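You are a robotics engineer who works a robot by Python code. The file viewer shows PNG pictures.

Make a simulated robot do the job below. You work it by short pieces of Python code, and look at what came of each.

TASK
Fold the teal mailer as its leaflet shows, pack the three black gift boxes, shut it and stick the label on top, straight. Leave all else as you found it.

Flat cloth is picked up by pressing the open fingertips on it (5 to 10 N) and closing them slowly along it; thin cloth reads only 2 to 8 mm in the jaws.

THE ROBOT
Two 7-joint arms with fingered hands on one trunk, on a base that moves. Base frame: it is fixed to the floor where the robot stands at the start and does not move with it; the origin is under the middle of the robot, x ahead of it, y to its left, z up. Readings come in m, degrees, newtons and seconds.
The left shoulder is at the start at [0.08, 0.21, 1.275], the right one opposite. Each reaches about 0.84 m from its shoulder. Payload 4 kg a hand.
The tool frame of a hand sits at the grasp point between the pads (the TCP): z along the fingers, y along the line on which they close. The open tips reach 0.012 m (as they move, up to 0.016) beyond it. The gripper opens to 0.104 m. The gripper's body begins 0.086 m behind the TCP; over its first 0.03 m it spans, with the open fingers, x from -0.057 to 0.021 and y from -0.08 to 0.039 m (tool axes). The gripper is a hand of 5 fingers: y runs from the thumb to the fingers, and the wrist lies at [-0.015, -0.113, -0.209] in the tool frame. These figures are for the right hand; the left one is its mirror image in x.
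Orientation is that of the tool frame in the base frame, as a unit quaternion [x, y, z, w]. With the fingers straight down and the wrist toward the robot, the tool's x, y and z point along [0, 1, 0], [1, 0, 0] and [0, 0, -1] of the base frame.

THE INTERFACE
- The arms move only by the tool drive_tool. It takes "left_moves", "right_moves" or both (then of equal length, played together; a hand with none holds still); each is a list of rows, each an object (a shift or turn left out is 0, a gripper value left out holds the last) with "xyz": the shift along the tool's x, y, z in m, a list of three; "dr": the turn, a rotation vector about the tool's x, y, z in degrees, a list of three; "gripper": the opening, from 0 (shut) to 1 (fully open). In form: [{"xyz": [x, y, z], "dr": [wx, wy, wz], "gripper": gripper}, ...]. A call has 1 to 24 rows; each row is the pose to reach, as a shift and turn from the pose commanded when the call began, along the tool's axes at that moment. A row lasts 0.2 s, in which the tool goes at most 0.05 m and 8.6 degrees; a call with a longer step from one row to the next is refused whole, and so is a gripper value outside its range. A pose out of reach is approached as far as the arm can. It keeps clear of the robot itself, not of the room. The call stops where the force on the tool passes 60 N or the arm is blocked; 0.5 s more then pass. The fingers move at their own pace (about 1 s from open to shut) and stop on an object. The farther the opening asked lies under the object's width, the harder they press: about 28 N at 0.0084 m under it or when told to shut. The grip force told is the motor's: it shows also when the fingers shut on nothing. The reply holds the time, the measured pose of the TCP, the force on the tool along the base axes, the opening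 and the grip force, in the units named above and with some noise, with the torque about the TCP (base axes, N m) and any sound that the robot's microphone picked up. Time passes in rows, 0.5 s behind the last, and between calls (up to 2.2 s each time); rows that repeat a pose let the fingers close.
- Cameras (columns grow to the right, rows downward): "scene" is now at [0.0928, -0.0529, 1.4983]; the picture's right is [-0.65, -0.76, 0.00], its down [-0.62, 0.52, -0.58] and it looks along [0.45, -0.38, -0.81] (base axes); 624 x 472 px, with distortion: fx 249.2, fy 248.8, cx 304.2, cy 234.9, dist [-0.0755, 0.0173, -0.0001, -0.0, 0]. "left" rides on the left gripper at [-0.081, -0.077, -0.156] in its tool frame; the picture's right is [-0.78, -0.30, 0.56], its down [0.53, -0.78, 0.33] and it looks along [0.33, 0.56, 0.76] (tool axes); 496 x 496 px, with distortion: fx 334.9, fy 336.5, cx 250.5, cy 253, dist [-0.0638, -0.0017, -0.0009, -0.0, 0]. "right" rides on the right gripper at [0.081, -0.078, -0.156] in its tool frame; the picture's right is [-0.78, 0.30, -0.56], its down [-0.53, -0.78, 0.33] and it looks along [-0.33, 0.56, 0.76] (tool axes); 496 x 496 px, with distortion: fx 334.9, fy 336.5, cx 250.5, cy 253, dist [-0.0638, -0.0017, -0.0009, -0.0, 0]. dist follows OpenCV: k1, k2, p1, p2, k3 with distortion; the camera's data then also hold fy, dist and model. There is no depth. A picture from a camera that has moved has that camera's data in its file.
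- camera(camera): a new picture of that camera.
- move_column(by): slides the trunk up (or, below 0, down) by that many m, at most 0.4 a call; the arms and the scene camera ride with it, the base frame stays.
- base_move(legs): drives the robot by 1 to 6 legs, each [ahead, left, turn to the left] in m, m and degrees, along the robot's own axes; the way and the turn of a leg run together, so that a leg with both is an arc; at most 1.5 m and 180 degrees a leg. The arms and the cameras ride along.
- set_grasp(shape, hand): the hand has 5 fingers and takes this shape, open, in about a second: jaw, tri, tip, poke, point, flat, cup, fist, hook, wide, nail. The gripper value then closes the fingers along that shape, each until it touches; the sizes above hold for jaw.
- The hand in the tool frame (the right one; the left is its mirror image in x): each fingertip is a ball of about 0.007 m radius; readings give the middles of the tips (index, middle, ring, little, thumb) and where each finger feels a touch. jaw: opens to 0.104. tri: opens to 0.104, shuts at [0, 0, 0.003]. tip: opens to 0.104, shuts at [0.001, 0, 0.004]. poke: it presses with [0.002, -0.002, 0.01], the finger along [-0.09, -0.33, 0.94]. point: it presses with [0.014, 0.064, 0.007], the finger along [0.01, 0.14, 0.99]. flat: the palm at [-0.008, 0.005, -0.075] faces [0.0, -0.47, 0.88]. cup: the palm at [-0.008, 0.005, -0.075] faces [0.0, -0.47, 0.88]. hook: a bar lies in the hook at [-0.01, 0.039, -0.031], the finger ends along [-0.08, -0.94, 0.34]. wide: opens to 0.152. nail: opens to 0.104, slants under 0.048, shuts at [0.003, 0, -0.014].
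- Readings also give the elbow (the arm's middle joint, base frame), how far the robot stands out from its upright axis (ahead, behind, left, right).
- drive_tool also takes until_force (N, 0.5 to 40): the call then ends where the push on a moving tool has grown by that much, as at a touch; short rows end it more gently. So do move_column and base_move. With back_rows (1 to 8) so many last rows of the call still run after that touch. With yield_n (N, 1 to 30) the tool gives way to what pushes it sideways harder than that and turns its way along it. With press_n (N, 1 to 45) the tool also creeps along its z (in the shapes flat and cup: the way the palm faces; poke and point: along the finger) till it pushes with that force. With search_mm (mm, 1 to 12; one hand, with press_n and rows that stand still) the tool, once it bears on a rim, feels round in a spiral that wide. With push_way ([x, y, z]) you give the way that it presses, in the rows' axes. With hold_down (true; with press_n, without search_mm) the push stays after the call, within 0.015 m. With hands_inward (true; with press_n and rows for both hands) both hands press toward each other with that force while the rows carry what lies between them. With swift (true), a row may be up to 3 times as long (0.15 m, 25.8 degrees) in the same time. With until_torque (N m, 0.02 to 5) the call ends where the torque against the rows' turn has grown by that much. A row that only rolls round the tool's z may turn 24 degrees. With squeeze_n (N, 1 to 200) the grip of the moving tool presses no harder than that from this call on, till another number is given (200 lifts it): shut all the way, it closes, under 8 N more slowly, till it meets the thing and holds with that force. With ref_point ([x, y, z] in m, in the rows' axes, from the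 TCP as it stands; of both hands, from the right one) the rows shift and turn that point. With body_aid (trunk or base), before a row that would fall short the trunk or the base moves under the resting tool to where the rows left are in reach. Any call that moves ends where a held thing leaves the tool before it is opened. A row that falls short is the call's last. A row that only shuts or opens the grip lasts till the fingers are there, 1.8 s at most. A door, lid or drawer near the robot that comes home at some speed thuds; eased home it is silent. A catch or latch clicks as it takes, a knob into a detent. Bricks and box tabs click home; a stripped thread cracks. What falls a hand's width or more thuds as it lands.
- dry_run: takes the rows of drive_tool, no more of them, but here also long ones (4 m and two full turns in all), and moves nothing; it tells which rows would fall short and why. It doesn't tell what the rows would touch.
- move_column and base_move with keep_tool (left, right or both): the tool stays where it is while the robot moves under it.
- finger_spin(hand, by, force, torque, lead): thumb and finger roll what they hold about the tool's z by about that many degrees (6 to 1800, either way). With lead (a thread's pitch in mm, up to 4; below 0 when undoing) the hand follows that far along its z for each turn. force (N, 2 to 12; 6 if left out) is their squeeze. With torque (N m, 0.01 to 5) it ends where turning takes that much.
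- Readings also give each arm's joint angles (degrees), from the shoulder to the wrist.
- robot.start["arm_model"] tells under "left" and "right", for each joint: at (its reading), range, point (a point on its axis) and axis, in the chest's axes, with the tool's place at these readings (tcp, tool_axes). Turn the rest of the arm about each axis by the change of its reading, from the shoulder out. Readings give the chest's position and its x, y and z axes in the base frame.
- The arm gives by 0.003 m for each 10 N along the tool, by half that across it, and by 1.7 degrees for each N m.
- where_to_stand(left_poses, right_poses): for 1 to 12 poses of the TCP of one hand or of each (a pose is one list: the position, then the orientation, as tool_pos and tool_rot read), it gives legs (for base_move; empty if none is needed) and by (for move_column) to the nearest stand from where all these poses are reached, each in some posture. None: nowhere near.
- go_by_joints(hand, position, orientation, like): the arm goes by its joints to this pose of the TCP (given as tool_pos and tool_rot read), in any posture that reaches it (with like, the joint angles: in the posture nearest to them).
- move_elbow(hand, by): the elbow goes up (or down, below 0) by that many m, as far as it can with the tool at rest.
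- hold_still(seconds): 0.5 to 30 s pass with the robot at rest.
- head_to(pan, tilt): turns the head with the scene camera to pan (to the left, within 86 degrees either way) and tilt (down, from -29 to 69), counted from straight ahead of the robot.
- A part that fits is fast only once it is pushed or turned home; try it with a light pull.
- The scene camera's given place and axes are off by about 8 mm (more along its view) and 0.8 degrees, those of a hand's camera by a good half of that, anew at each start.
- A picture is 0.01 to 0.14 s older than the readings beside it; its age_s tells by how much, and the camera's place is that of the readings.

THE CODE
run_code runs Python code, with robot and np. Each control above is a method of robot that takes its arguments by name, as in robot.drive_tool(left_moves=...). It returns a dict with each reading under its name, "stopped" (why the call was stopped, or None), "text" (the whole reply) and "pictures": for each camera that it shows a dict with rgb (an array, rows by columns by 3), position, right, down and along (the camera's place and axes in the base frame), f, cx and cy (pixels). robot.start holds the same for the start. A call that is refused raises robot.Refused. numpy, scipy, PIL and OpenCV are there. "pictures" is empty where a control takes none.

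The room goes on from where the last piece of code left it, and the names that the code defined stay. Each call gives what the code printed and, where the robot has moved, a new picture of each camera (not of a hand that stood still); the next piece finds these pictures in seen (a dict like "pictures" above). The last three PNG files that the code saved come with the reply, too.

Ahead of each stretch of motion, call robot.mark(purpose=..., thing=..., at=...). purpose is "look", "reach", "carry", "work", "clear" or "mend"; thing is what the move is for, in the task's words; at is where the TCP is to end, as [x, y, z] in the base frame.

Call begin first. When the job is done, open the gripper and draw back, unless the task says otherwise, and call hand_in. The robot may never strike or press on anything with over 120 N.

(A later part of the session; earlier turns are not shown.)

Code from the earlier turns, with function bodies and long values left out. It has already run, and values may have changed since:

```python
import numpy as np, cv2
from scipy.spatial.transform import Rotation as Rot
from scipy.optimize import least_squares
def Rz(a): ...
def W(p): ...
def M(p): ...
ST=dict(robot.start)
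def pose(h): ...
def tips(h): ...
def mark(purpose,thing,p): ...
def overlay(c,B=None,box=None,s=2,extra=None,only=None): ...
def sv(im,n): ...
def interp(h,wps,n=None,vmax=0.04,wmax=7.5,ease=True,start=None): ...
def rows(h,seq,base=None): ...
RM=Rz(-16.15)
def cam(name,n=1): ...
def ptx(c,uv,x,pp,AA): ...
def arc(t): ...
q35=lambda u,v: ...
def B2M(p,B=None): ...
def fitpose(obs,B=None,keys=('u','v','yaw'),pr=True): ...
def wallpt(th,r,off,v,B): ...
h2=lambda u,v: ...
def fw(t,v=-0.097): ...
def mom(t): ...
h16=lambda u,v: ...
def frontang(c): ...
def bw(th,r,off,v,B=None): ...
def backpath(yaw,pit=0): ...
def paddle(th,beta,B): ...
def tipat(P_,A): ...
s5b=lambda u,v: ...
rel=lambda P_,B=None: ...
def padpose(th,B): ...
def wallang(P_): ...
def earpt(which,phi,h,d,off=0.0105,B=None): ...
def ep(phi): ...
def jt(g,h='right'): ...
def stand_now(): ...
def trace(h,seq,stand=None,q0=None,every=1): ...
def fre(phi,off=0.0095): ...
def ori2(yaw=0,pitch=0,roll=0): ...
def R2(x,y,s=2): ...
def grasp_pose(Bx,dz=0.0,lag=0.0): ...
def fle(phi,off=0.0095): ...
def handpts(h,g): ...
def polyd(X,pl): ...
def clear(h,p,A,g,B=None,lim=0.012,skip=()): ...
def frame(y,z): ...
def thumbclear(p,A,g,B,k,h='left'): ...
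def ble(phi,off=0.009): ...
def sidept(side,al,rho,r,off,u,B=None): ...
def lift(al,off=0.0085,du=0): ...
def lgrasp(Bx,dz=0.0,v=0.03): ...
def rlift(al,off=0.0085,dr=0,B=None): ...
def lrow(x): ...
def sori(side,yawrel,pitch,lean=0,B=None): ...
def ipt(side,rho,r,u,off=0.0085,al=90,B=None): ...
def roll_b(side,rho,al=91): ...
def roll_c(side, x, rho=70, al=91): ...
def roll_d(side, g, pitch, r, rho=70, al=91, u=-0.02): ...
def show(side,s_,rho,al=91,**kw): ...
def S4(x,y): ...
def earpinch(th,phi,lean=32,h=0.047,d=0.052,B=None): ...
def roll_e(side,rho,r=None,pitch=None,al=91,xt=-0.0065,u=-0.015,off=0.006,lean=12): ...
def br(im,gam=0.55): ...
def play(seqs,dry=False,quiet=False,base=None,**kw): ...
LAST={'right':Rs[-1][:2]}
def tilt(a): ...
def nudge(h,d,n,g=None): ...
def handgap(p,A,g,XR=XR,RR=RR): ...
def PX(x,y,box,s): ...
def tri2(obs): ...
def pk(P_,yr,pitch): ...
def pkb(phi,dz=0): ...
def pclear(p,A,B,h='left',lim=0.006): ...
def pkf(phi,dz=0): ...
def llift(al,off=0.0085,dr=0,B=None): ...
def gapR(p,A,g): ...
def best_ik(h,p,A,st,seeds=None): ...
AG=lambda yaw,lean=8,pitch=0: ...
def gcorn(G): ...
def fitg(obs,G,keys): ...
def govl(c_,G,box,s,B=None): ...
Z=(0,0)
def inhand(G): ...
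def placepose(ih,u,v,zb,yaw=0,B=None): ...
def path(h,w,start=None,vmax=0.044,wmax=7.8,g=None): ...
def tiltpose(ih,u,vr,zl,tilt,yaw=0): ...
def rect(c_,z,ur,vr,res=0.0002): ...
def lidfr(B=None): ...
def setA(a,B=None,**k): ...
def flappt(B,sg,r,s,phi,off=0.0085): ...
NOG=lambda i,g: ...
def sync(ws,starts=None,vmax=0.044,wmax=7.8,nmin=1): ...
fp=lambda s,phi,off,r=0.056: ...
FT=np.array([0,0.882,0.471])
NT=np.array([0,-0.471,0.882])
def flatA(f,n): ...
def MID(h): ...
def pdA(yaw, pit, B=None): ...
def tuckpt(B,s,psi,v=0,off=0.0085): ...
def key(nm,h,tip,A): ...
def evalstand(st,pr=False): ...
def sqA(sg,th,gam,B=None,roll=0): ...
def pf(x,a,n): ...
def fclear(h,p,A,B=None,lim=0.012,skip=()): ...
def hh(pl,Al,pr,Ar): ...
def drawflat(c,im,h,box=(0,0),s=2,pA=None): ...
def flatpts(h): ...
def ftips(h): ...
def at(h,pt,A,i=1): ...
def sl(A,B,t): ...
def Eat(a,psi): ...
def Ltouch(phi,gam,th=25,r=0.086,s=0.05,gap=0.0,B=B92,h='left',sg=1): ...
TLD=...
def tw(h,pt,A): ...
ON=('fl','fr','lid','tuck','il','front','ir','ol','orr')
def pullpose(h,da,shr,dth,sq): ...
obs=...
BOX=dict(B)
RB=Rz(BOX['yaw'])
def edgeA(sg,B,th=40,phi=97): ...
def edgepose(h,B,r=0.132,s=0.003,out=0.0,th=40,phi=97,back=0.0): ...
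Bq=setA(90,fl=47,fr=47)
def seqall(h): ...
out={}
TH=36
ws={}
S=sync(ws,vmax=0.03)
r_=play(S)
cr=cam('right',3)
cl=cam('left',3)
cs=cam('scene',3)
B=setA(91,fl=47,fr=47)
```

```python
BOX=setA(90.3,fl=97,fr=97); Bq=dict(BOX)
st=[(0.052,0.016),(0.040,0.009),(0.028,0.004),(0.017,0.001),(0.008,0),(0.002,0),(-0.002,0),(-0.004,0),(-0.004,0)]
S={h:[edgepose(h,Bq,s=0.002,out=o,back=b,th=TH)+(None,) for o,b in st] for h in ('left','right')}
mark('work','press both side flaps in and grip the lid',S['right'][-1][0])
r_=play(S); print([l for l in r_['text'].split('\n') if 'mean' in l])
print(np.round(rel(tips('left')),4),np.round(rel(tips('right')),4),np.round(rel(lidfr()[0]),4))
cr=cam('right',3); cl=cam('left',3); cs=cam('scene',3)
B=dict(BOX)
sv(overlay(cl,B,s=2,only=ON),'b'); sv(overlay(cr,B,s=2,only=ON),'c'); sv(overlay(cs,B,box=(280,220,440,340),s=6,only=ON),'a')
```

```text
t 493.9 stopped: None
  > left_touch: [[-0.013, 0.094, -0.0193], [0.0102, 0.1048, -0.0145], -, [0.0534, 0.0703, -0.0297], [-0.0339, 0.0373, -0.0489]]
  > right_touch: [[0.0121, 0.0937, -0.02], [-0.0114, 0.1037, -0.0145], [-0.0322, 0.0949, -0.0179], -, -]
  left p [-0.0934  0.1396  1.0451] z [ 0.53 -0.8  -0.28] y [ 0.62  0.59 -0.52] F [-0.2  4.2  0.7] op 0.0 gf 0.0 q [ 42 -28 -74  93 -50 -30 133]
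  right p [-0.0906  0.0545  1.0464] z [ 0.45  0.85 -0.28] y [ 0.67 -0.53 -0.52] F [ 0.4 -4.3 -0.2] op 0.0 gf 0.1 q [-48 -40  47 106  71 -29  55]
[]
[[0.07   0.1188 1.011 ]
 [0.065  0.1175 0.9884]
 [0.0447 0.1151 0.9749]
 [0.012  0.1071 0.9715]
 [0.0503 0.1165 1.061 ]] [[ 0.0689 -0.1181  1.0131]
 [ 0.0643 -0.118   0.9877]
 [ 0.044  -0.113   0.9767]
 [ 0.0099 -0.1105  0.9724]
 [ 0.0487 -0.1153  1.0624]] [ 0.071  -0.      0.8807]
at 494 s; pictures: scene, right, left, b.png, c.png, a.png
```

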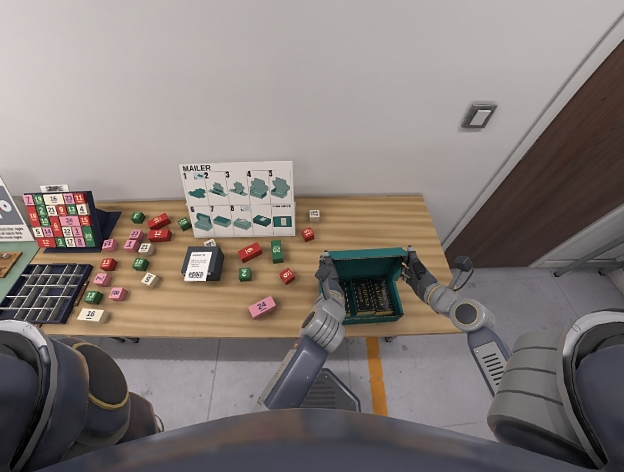

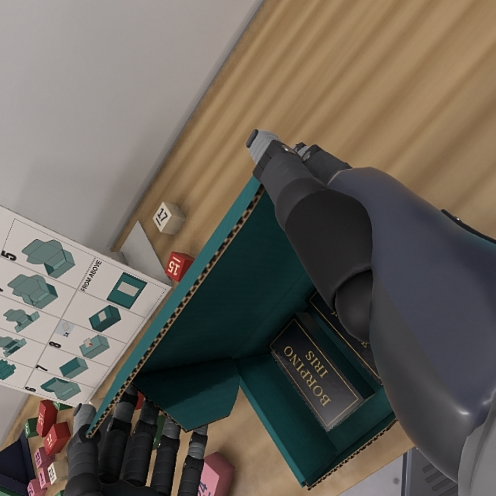

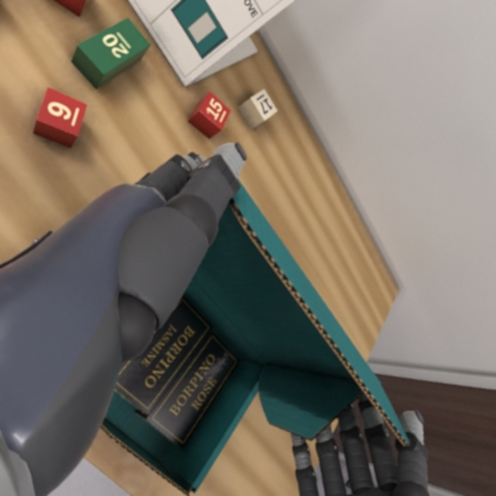

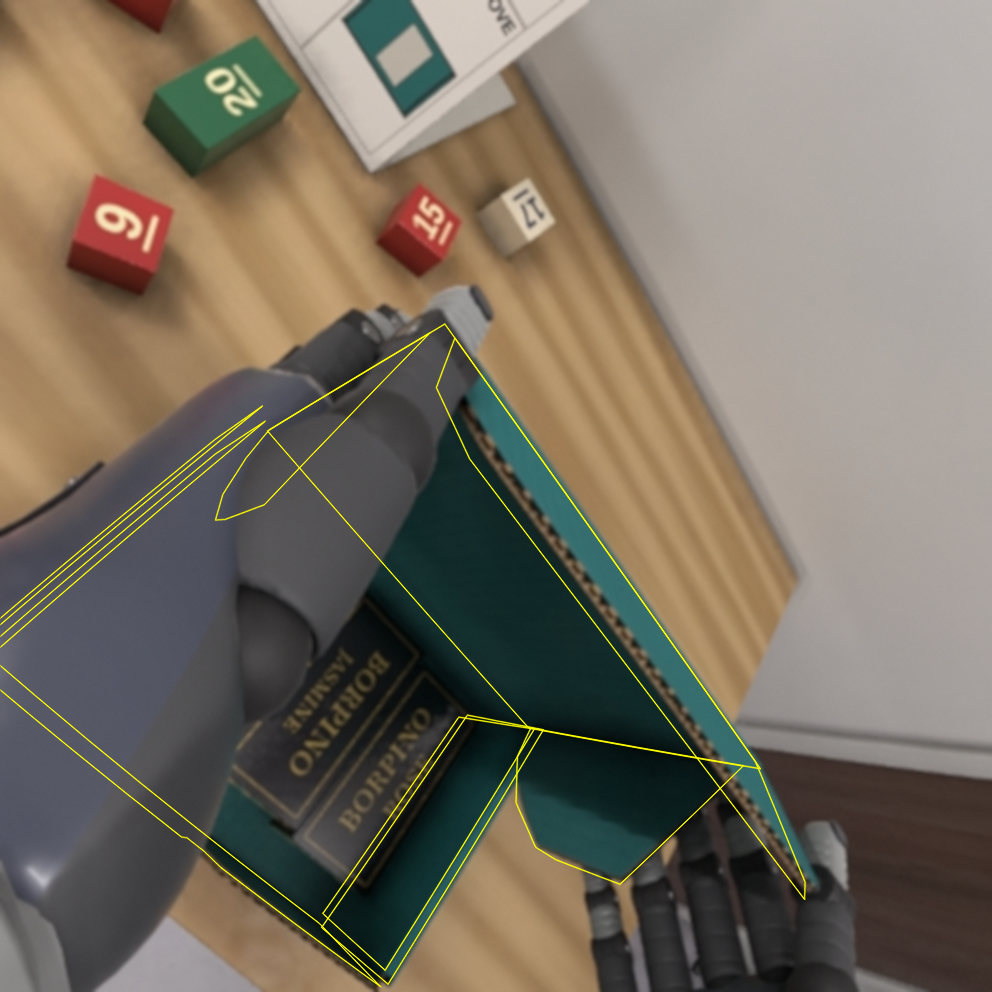

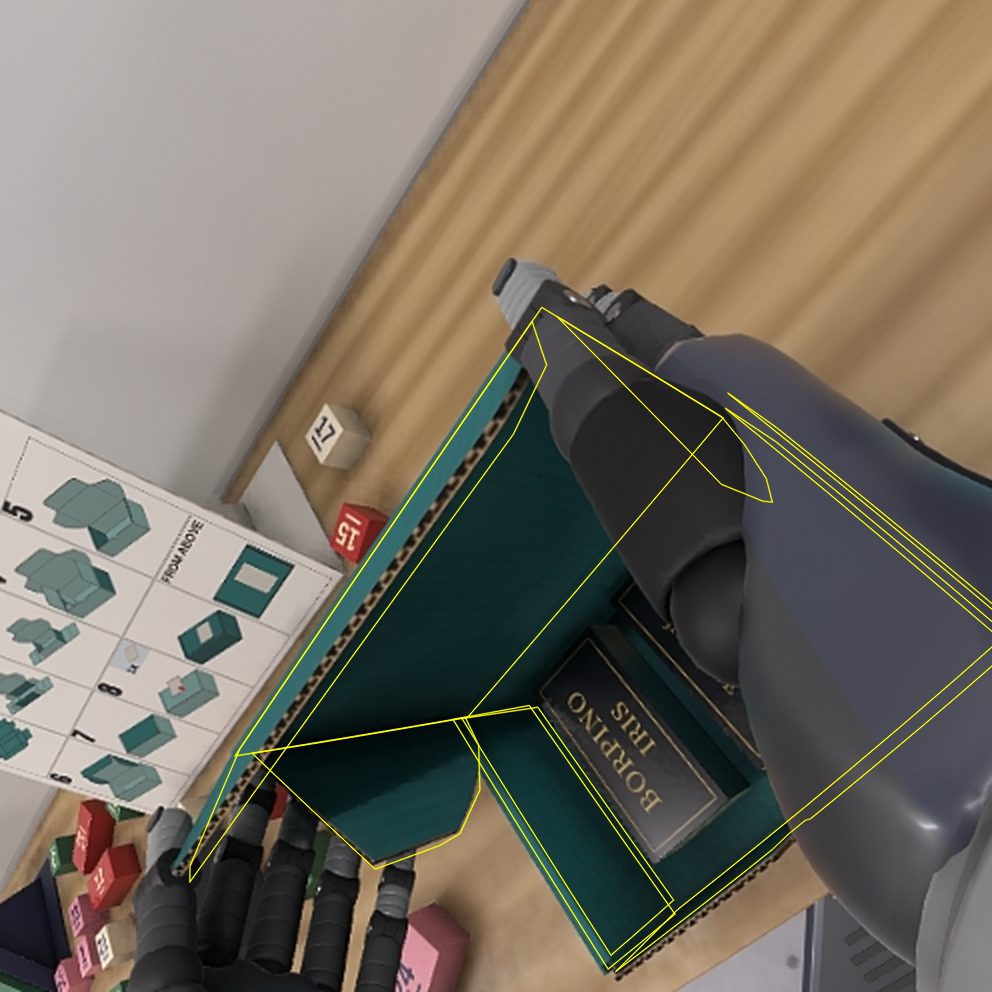

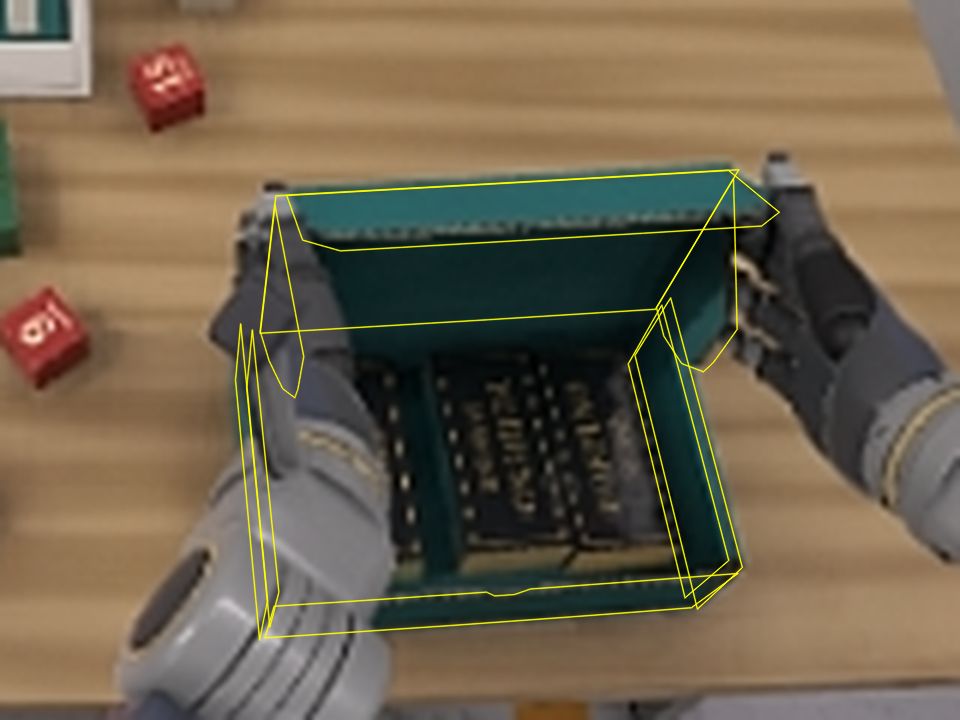

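```python
def ep(h,a,r,out,phi=94.5,th=TH): return edgepose(h,setA(a),r=r,s=0.002,out=out,th=th,phi=phi)+(None,)
S={h:[ep(h,90.3,0.132,-0.0065,95.5),ep(h,90.3,0.131,-0.0085),ep(h,90.3,0.130,-0.0085)] for h in ('left','right')}
r_=play(S,base=dict(LAST))
fL=abs((RM.T@np.array(ST['left_force']))[1]); fR=abs((RM.T@np.array(ST['right_force']))[1])
if min(fL,fR)>7.5:
    S={h:[ep(h,a,r,-0.0085) for a,r in ((89,0.128),(86,0.126),(82,0.1245),(77,0.124),(72,0.124),(67,0.124),(63,0.124))] for h in ('left','right')}
    mark('work','shut the lid with the side flaps held in',S['right'][-1][0])
    r_=play(S,base=dict(LAST))
print(np.round(rel(tips('left')),4),np.round(rel(tips('right')),4))
cr=cam('right',3); cl=cam('left',3); cs=cam('scene',3)
B=setA(63)
sv(overlay(cl,B,s=2,only=ON),'b'); sv(overlay(cr,B,s=2,only=ON),'c'); sv(overlay(cs,B,box=(280,220,440,340),s=6,only=ON),'a')
```

```text
t 495.1 stopped: None
  > left_touch: [[-0.0127, 0.0948, -0.0209], [0.0103, 0.1039, -0.0169], [0.0327, 0.0959, -0.0196], -, [-0.0342, 0.0374, -0.0487]]
  > right_touch: [[0.0114, 0.0957, -0.0216], [-0.0107, 0.1055, -0.0154], [-0.033, 0.0955, -0.0195], [-0.0548, 0.0719, -0.0285], [0.0345, 0.0365, -0.0492]]
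  left p [-0.0961  0.1402  1.0452] z [ 0.5  -0.82 -0.29] y [ 0.64  0.57 -0.51] F [-1.1  6.7  2.8] op 0.0 gf 0.1 q [ 40 -26 -74  93 -46 -30 131]
  right p [-0.0941  0.0539  1.0443] z [ 0.42  0.86 -0.29] y [ 0.69 -0.51 -0.51] F [-0.6 -6.7  2.4] op 0.0959 gf 0.1 q [-49 -40  48 105  75 -30  51]
[[0.0697 0.1184 1.0126]
 [0.0656 0.1192 0.9882]
 [0.0442 0.1156 0.9759]
 [0.0125 0.1142 0.9717]
 [0.05   0.1164 1.0621]] [[ 0.0669 -0.1183  1.0121]
 [ 0.063  -0.1178  0.9876]
 [ 0.0422 -0.1146  0.9746]
 [ 0.0095 -0.1093  0.972 ]
 [ 0.0483 -0.1151  1.0616]]
at 495 s; pictures: scene, right, b.png, c.png, a.png
```

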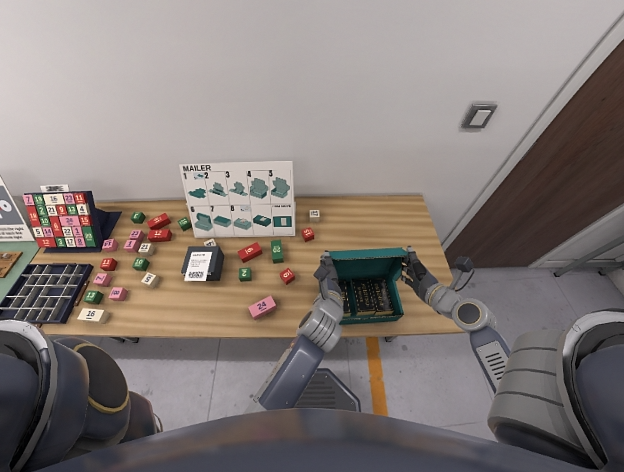

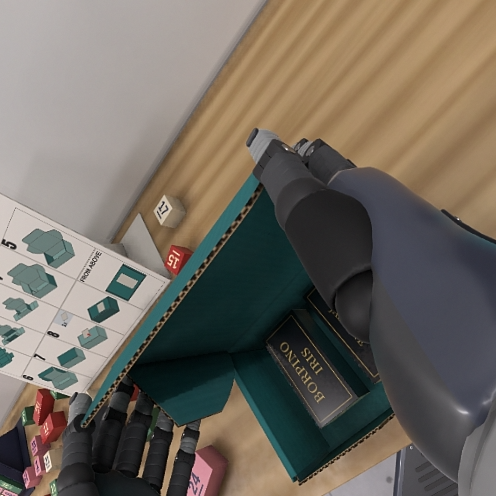

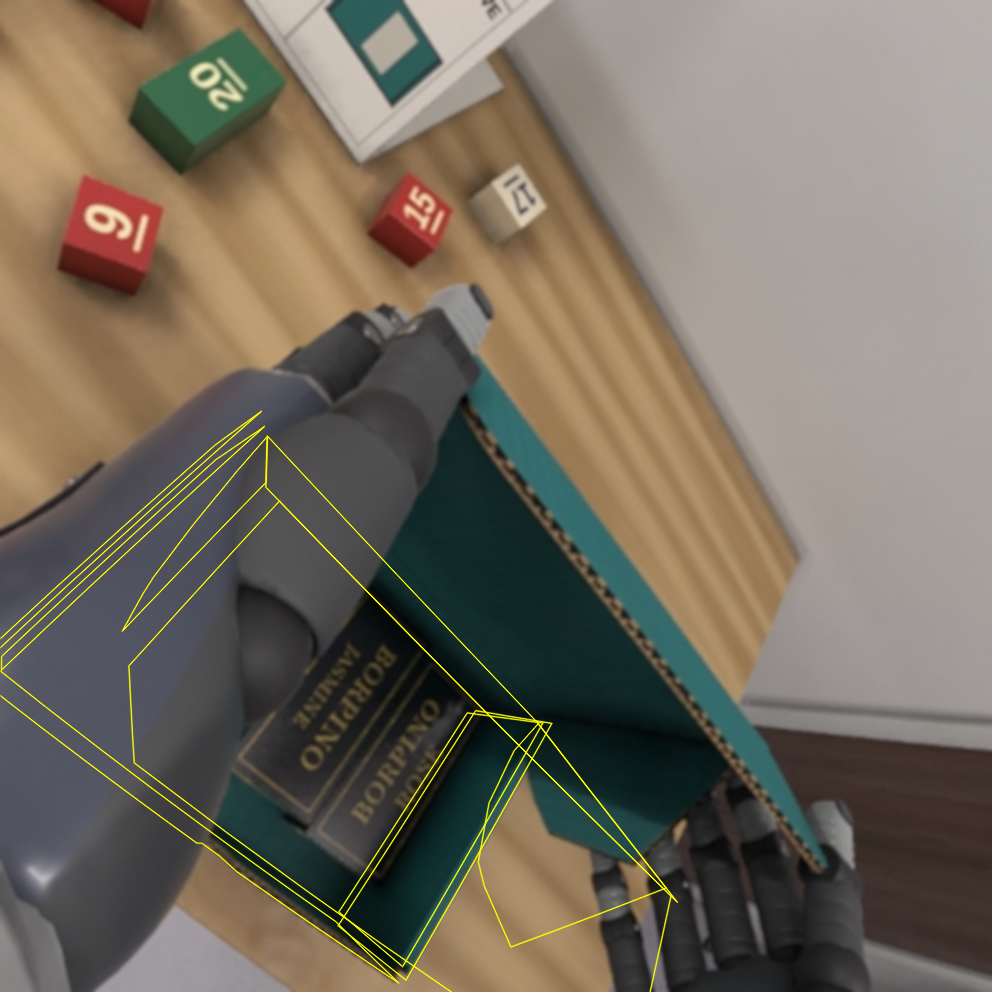

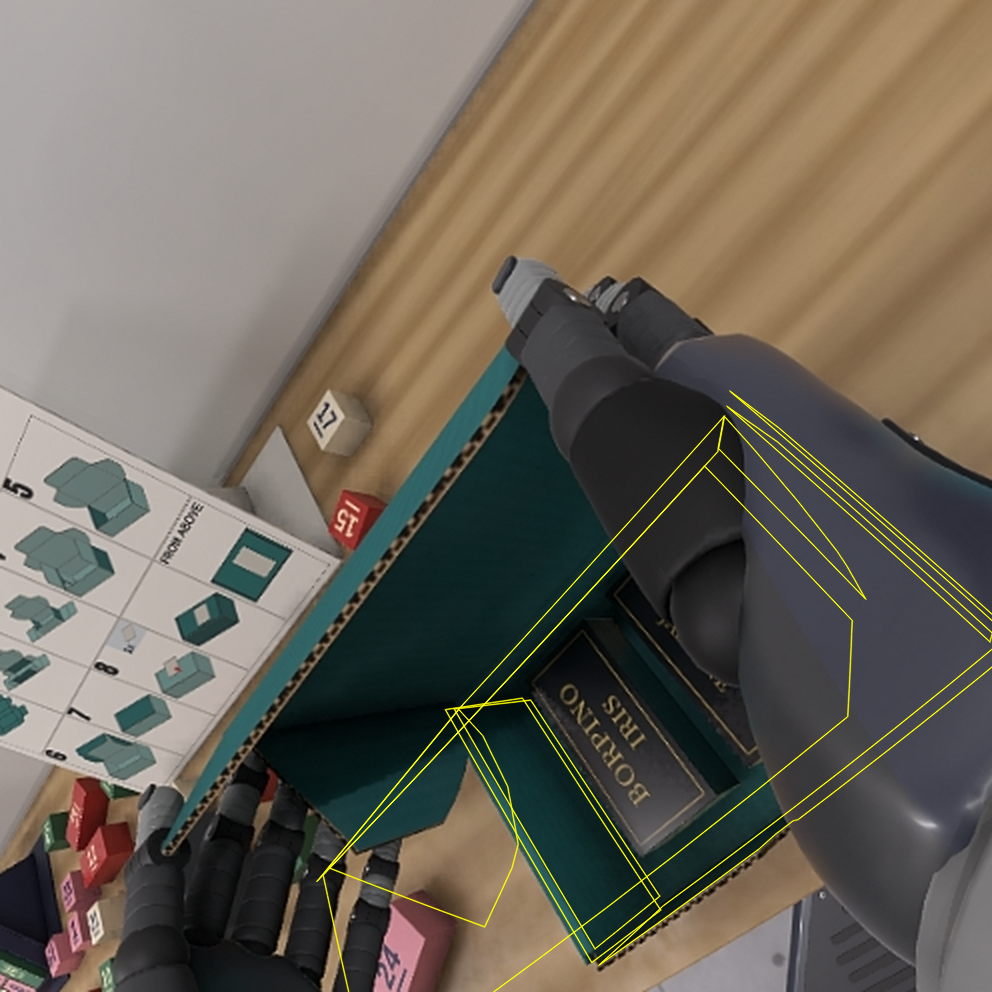

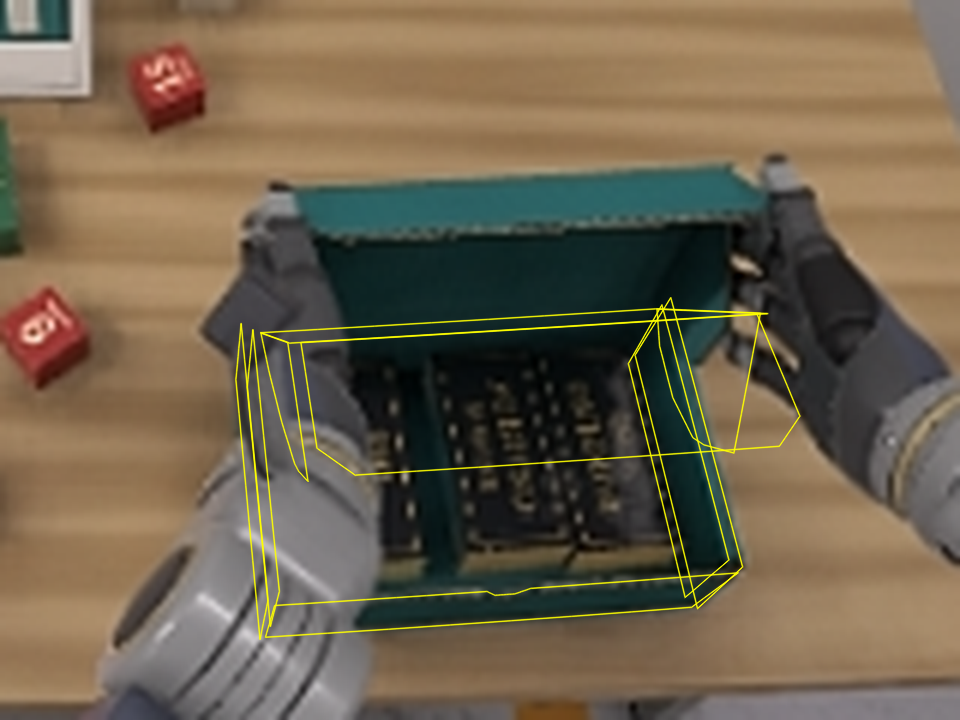

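```python
S={h:[ep(h,a,r,o,93.5) for a,r,o in ((90,0.1295,-0.0125),(88.5,0.128,-0.0145),(85.5,0.1265,-0.0145),(81.5,0.1255,-0.0145),(77,0.125,-0.0145),(72,0.125,-0.0145),(67,0.125,-0.0145),(63,0.125,-0.0145))] for h in ('left','right')}
mark('work','shut the lid with the side flaps held in',S['right'][-1][0])
r_=play(S,base=dict(LAST))
print(np.round(rel(tips('left')),4),np.round(rel(tips('right')),4))
cr=cam('right',3); cl=cam('left',3); cs=cam('scene',3)
B=setA(63,tuck=45)
sv(overlay(cl,B,s=2,only=ON),'b'); sv(overlay(cr,B,s=2,only=ON),'c'); sv(overlay(cs,B,box=(280,220,440,340),s=6,only=ON),'a')
```

```text
t 497.2 stopped: None
  > left_touch: [[-0.0104, 0.0916, -0.017], [0.0098, 0.1013, -0.0085], -, -, [-0.0362, 0.0474, -0.0469]]
  > right_touch: [[0.0123, 0.0925, -0.0186], [-0.0092, 0.1013, -0.0098], -, -, [0.0354, 0.0468, -0.0468]]
  left p [-0.1551  0.1343  1.0268] z [ 0.48 -0.84 -0.26] y [ 0.65  0.54 -0.53] F [ 0.7 10.4  0.6] op 0.0958 gf 0.1 q [ 30 -37 -60  94 -58 -19 137]
  right p [-0.1509  0.0521  1.0265] z [ 0.4   0.88 -0.26] y [ 0.7  -0.48 -0.53] F [ 0.5 -8.4  0.2] op 0.0959 gf 0.0 q [-38 -47  38 105  95 -29  28]
[[ 0.0097  0.1088  0.992 ]
 [ 0.0076  0.1057  0.9679]
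 [-0.0131  0.1089  0.9563]
 [-0.0465  0.1072  0.9518]
 [-0.0082  0.1133  1.0419]] [[ 0.0105 -0.1109  0.9896]
 [ 0.0068 -0.1084  0.9672]
 [-0.0128 -0.1051  0.9561]
 [-0.047  -0.1067  0.951 ]
 [-0.008  -0.1146  1.0415]]
at 497 s; pictures: scene, right, left, b.png, c.png, a.png
```

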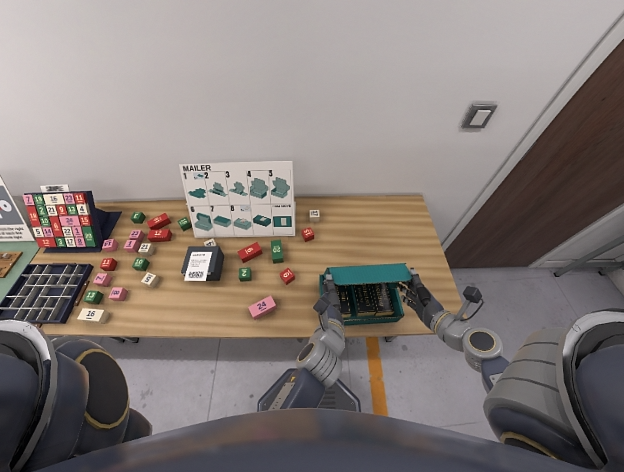

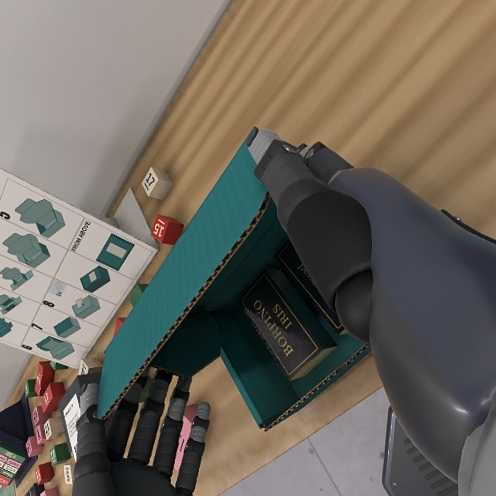

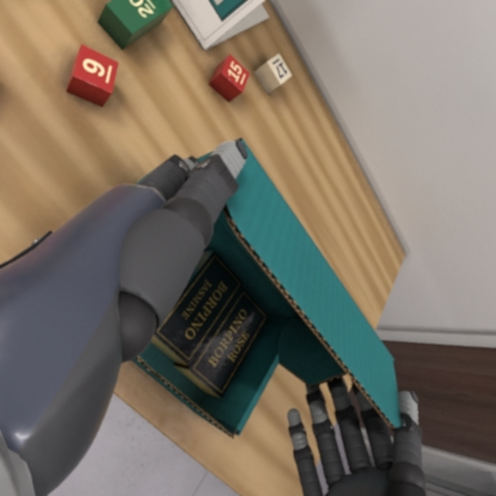

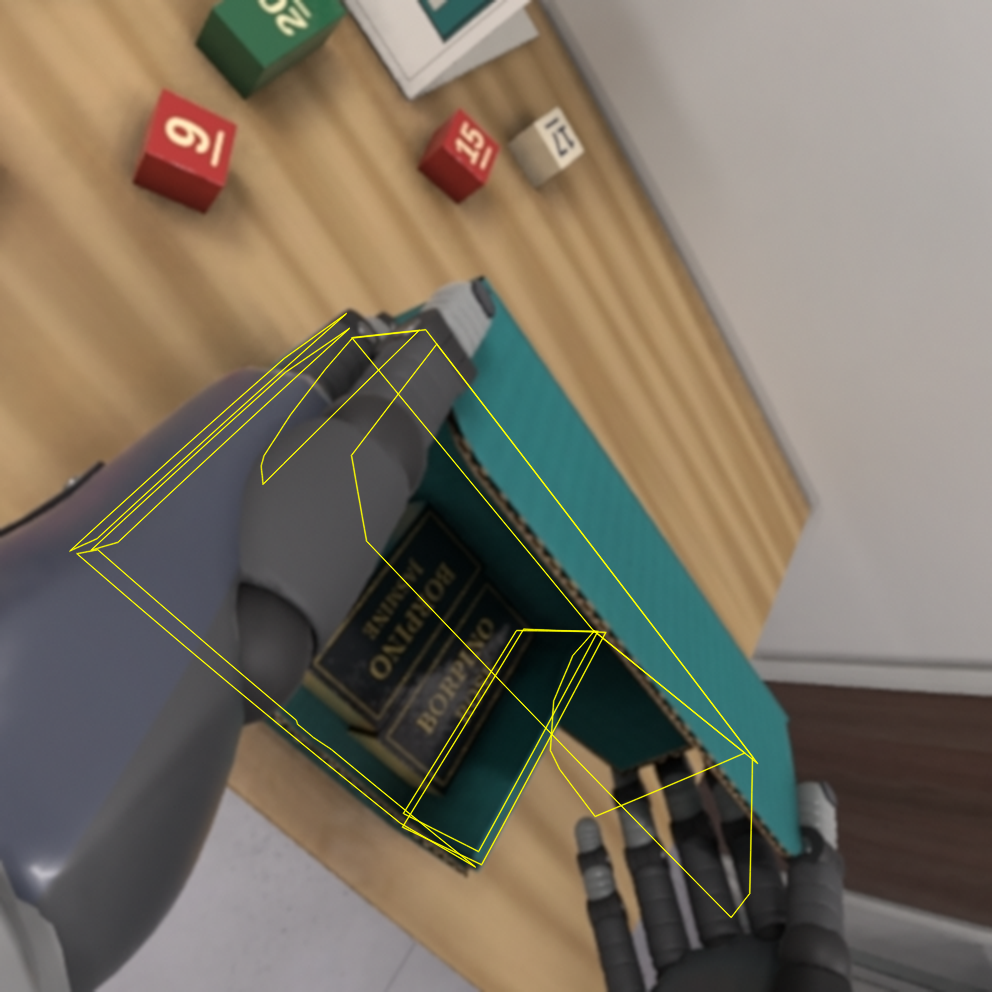

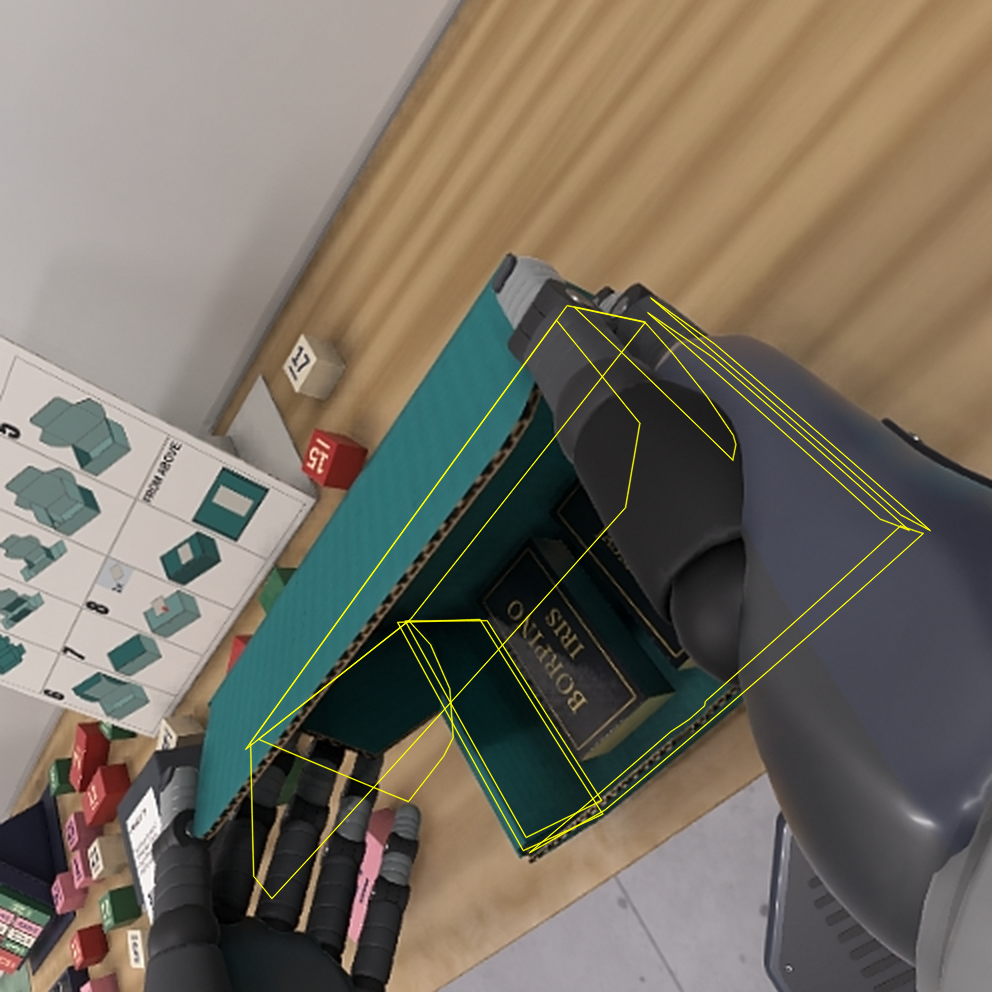

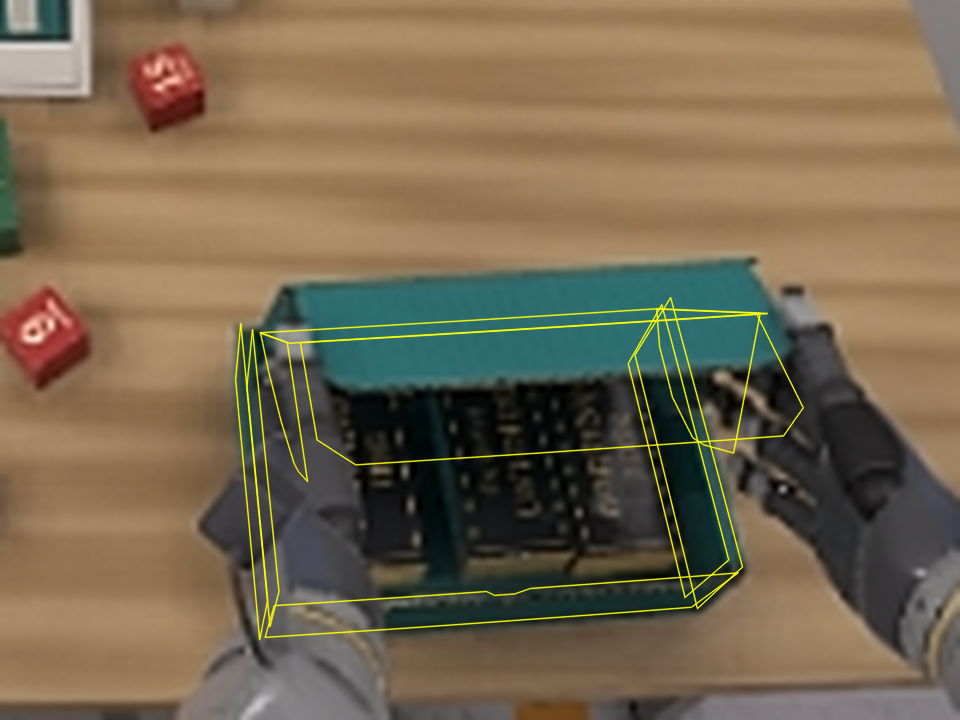

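```python
obs=[(cl,PX(483,279,Z,2),'lid',2),(cl,PX(786,718,Z,2),'lid',3),(cl,PX(616,770,Z,2),'fr',5),(cl,PX(468,873,Z,2),'front',7),(cl,PX(795,857,Z,2),'tuck',4),(cl,PX(483,864,Z,2),'orr',3),
(cr,PX(508,256,Z,2),'lid',3),(cr,PX(210,707,Z,2),'lid',2),(cr,PX(376,753,Z,2),'fl',5),(cr,PX(530,860,Z,2),'front',2),(cr,PX(201,836,Z,2),'tuck',3),(cr,PX(521,853,Z,2),'ol',3)]
B=fitpose(obs,setA(73,tuck=55,fl=110,fr=110),('u','v','yaw','lid','fl','fr','front','tuck'))
print(180-B['back']-B['lid'], np.round(lidfr(B)[0],4))
sv(overlay(cl,B,s=2,only=ON),'b'); sv(overlay(cr,B,s=2,only=ON),'c'); sv(overlay(cs,B,box=(280,220,440,340),s=6,only=ON),'a')
def lidco(P,B):
    H,d,n,vv,hw,L=lidfr(B); X=np.atleast_2d(P)-H; return np.round(np.c_[X@d,X@n,X@vv],4)
for h in ('left','right'): print(h,lidco(tips(h),B)); p,A=pose(h); print([None if t is None else lidco(p+A@np.array(t),B)[0].tolist() for t in ST[h+'_touch']])
```

```text
{'u': np.float64(-0.1029), 'v': np.float64(0.0968), 'yaw': np.float64(2.5459), 'lid': np.float64(14.1594), 'fl': np.float64(112.0303), 'fr': np.float64(111.3103), 'front': np.float64(83.6563), 'tuck': np.float64(47.3898)} res [ 0.5 -1.9  2.4  1.   2.7 -0.3  0.3  0.1  1.1  0.8 -1.3 -0.7 -0.6  1.
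 -0.2 -0.1  1.3  0.2  1.  -0.4  0.6  2.6 -0.4 -2.1]
71.9625382291253 [-0.032   0.0999  0.8807]
left [[0.1252 0.025  0.1081]
 [0.1029 0.0344 0.105 ]
 [0.0983 0.0577 0.1081]
 [0.1044 0.0909 0.1063]
 [0.1782 0.0266 0.1125]]
[[0.1241, 0.0236, 0.1021], [0.1021, 0.0324, 0.0986], None, None, [0.1823, 0.0343, 0.1064]]
right [[ 0.1224  0.0242 -0.1116]
 [ 0.1023  0.0346 -0.1091]
 [ 0.0978  0.0568 -0.1059]
 [ 0.1036  0.0908 -0.1076]
 [ 0.1775  0.0257 -0.1154]]
[[0.1246, 0.0216, -0.1063], [0.1023, 0.0317, -0.102], None, None, [0.1815, 0.0346, -0.1085]]
at 497 s; pictures: b.png, c.png, a.png
```

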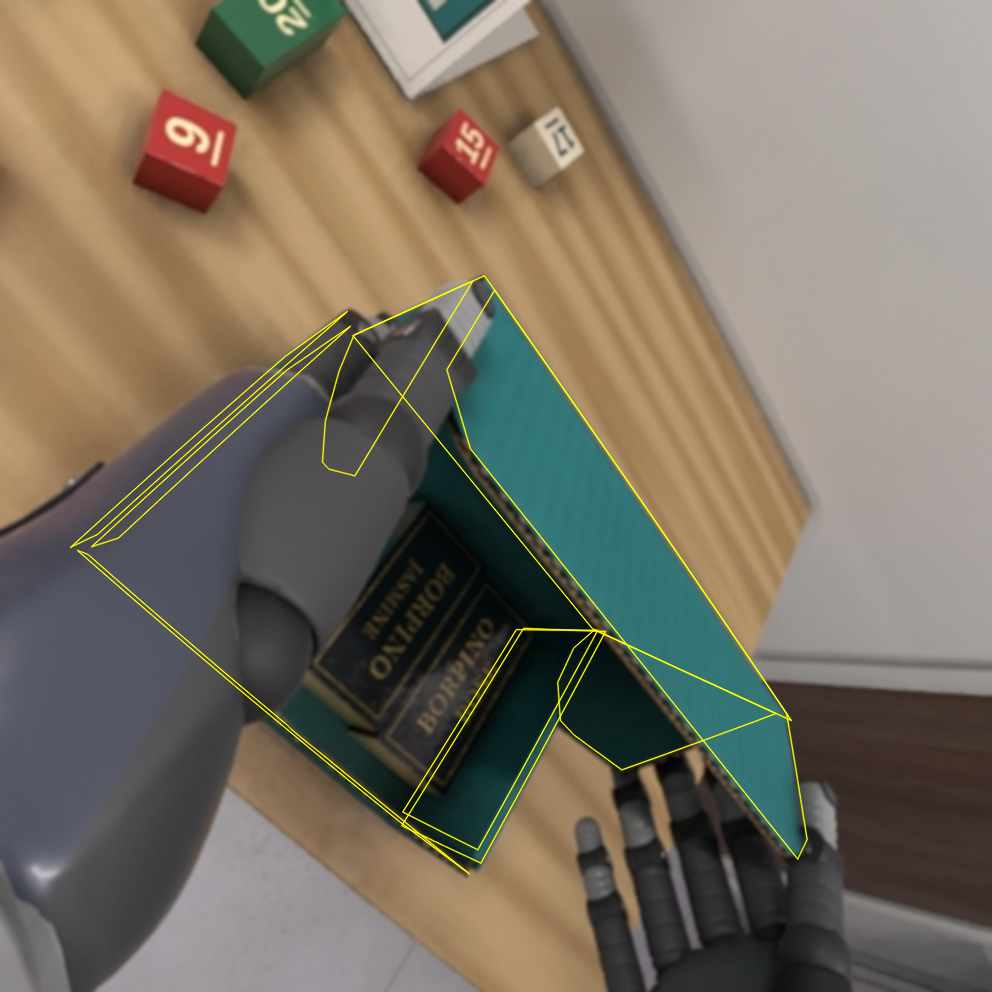

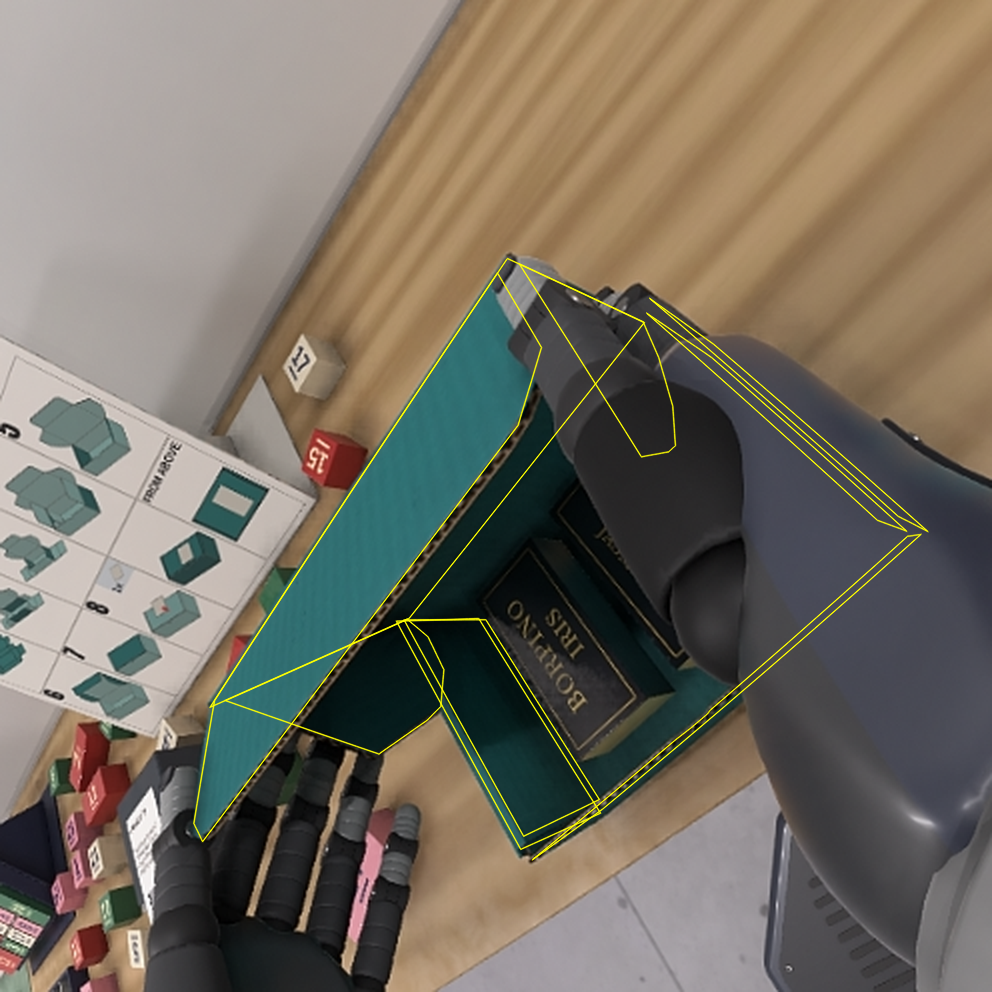

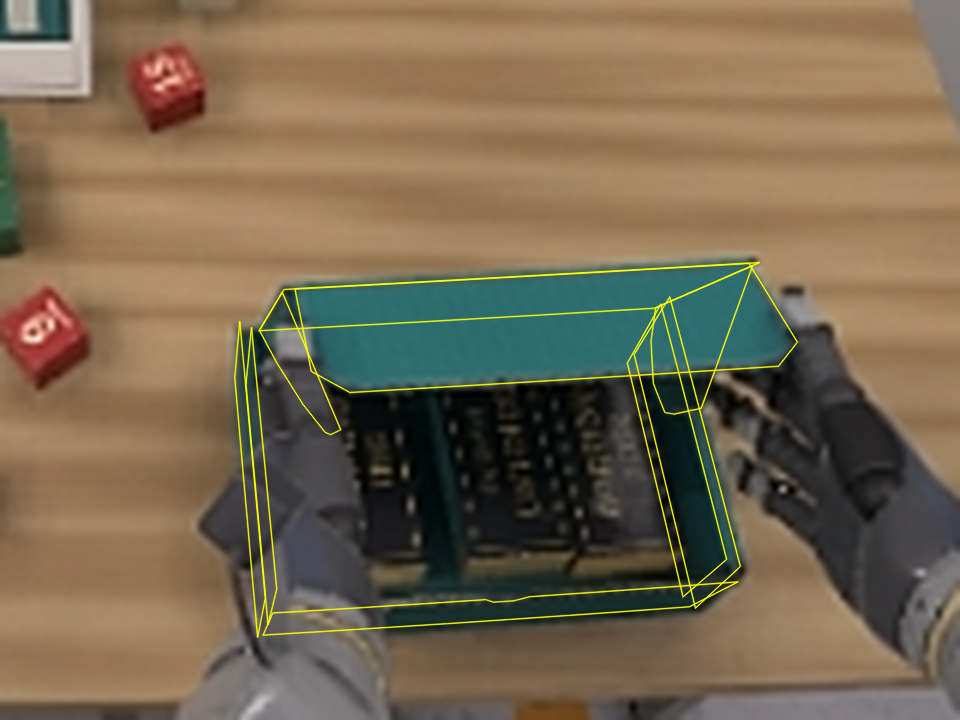

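```python
BOX=dict(B); RB=Rz(BOX['yaw']); vL=RB@[0,1,0]; uF=RB@[1,0,0]; H0=lidfr()[0].copy()
for h in ('left','right'):
    p,A=pose(h); F=A.T@RM.T@np.array(ST[h+'_force']); T=A.T@RM.T@np.array(ST[h+'_ft_torque'])
    tc=ST[h+'_touch']; th=np.array(tc[4]); fi=(np.array(tc[0])+np.array(tc[1]))/2
    # moments about the tool's x axis (pitch of the palm)
    Fn=-F@NT; Mx=T[0]; at_,af=th@FT,fi@FT
    print(h,'F',np.round(F,1),'T',np.round(T,2),'Fn',round(Fn,1),'lever',round(abs(Mx)/Fn,3),'thumb at',round(at_,3),'fingers at',round(af,3))
    print(ST[h+'_fingertips'],'cmd-meas',np.round(RB.T@(LAST[h][0]-p),4),np.round(RB.T@Rot.from_matrix(LAST[h][1]@A.T).as_rotvec(degrees=True),1))
print(ST['text'])
```

```text
left F [-1.8  5.8 -8.5] T [-0.34 -0.15 -0.03] Fn 10.2 lever 0.033 thumb at 0.02 fingers at 0.079
[[-0.0103, 0.0933, -0.0231], [0.0106, 0.103, -0.015], [0.0319, 0.0967, -0.0239], [0.0552, 0.0755, -0.0361], [-0.0404, 0.0572, -0.0479]] cmd-meas [-0.0006 -0.0038 -0.0005] [-0.6  0.  -0.9]
right F [ 0.7  4.2 -7.2] T [-0.3   0.15 -0.01] Fn 8.4 lever 0.036 thumb at 0.019 fingers at 0.079
[[0.0093, 0.0955, -0.0232], [-0.0111, 0.1035, -0.0168], [-0.0318, 0.0944, -0.0199], [-0.0558, 0.0748, -0.0352], [0.0406, 0.0575, -0.0481]] cmd-meas [-0.0009  0.0046 -0.0002] [ 0.5 -0.   1.2]
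time: 497.2
left_tool_pos: [0.4619, -0.2144, 1.0268]
left_tool_rot: [0.291, 0.739, -0.495, 0.352]
left_force: [3.6, 9.8, 0.6]
left_ft_torque: [0.07, -0.05, 0.36]
left_opening: 0.0958
left_finger_force: 0.1
left_shape: flat
left_fingertips: [[-0.0103, 0.0933, -0.0231], [0.0106, 0.103, -0.015], [0.0319, 0.0967, -0.0239], [0.0552, 0.0755, -0.0361], [-0.0404, 0.0572, -0.0479]]
left_touch: [[-0.0104, 0.0916, -0.017], [0.0098, 0.1013, -0.0085], -, -, [-0.0362, 0.0474, -0.0469]]
left_joint angles: [30.3, -37.3, -59.9, 93.5, -58.2, -19.0, 137.3]
left_elbow: [0.1146, 0.1614, 1.1877]
right_tool_pos: [0.4431, -0.2945, 1.0265]
right_tool_rot: [0.786, 0.11, 0.458, -0.4]
right_force: [-1.9, -8.2, 0.2]
right_ft_torque: [-0.09, -0.05, -0.32]
right_opening: 0.0959
right_finger_force: 0.0
right_shape: flat
right_fingertips: [[0.0093, 0.0955, -0.0232], [-0.0111, 0.1035, -0.0168], [-0.0318, 0.0944, -0.0199], [-0.0558, 0.0748, -0.0352], [0.0406, 0.0575, -0.0481]]
right_touch: [[0.0123, 0.0925, -0.0186], [-0.0092, 0.1013, -0.0098], -, -, [0.0354, 0.0468, -0.0468]]
right_joint angles: [-37.9, -47.2, 37.9, 104.7, 94.7, -28.9, 28.3]
right_elbow: [-0.0322, -0.2895, 1.2292]
left joints allow a turn about the tool's z of: [0.0, -50.0]
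right joints allow a turn about the tool's z of: [0.0, -100.0]
trunk travel left (down, up): [-0.796, 0.044]
robot x, y, heading: [0.1678, 0.0132, -16.2]
stands out: [0.422, 0.27, 0.297, 0.408]
chest position: [0.1683, 0.0106, 1.421]
chest axes: [[0.9609, -0.2769, -0.0002], [0.2769, 0.9609, 0.001], [-0.0001, -0.001, 1.0]]
head pan, tilt: [-0.1, 55.9]
at 497 s; pictures: none, as the robot has not moved
```

```python
a0=180-BOX['back']-BOX['lid']
IX={}
for h,sg in (('left',1),('right',-1)):
    p,A=LAST[h]; IX[h]=lidco(p+A@TLD[h][0],BOX)[0]
    s_=least_squares(lambda x:Rot.from_matrix(sqA(sg,x[0],x[1],roll=x[2])@A.T).as_rotvec(),[36,-3,0]); print(h,IX[h],np.round(s_.x,1))
def ip(h,a,th,gam,rho,v,dr=0,dn=0):
    sg=1 if h=='left' else -1; A=sqA(sg,th,gam,roll=rho); H,d,n,vv,hw,L=lidfr(setA(a))
    vc=(IX['left'][2]+IX['right'][2])/2
    return (H+(IX[h][0]+dr)*d+(IX[h][1]+dn)*n+(vc+sg*v)*vv-A@TLD[h][0],A,None)
st=[(69,33,-3.3,-1.3,0.1064),(65,29,-3.3,-1.3,0.1064),(61,25.5,1,-1.5,0.1055),(58,24,7,-2,0.1045),(55,24,12,-2,0.104),(50,27,12,-2,0.104),(45,31,12,-2,0.104),(41,35,12,-2,0.104)]
S={h:[ip(h,*x,dr=-0.001) for x in st] for h in ('left','right')}
for x,(p,A,_) in zip(st,S['right']): print(x[0],fclear('right',p+vL*-0.004,A,setA(x[0],fl=118,fr=118),0.012),lidco(p+A@TLD['right'][4]-vL*0.004,setA(x[0])))
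play(S,dry=True,base=dict(LAST))
```

```text
left [0.1235 0.0226 0.1057] [36.1 -1.8 -3.2]
right [ 0.1233  0.0219 -0.1071] [36.1 -1.4 -3. ]
69 {'tuck': ('th', -5), 'fr': ('idx_t', -3)} [[ 0.1748  0.0252 -0.1104]]
65 {'tuck': ('th', -5), 'fr': ('idx_t', -3)} [[ 0.1748  0.0252 -0.1104]]
61 {'tuck': ('th', -3), 'fr': ('idx_t', -3)} [[ 0.1748  0.0247 -0.1129]]
58 {'tuck': ('th', 1), 'fr': ('idx_t', -4)} [[ 0.1743  0.0231 -0.1168]]
55 {'tuck': ('th', 4), 'fr': ('idx_t', -4)} [[ 0.1736  0.0199 -0.1201]]
50 {'tuck': ('th', 7), 'fr': ('idx_t', -4)} [[ 0.1729  0.0128 -0.1201]]
45 {'tuck': ('th', 10), 'fr': ('idx_t', -4)} [[ 0.1708  0.005  -0.1201]]
41 {'tuck': ('idx_t', 11), 'fr': ('idx_t', -5)} [[ 0.168  -0.0016 -0.1201]]
DRY 8 left hand would fall short: row 2, 3, 4, 5, 6, 7 (row 2: joint 7 at its end (1 is at the shoulder); short by 0.003 m and 1.0 degrees; another posture of the arm reaches the last pose; with body_aid the robot looks for a place from which the rows are in reach)
at 497 s; pictures: scene
```

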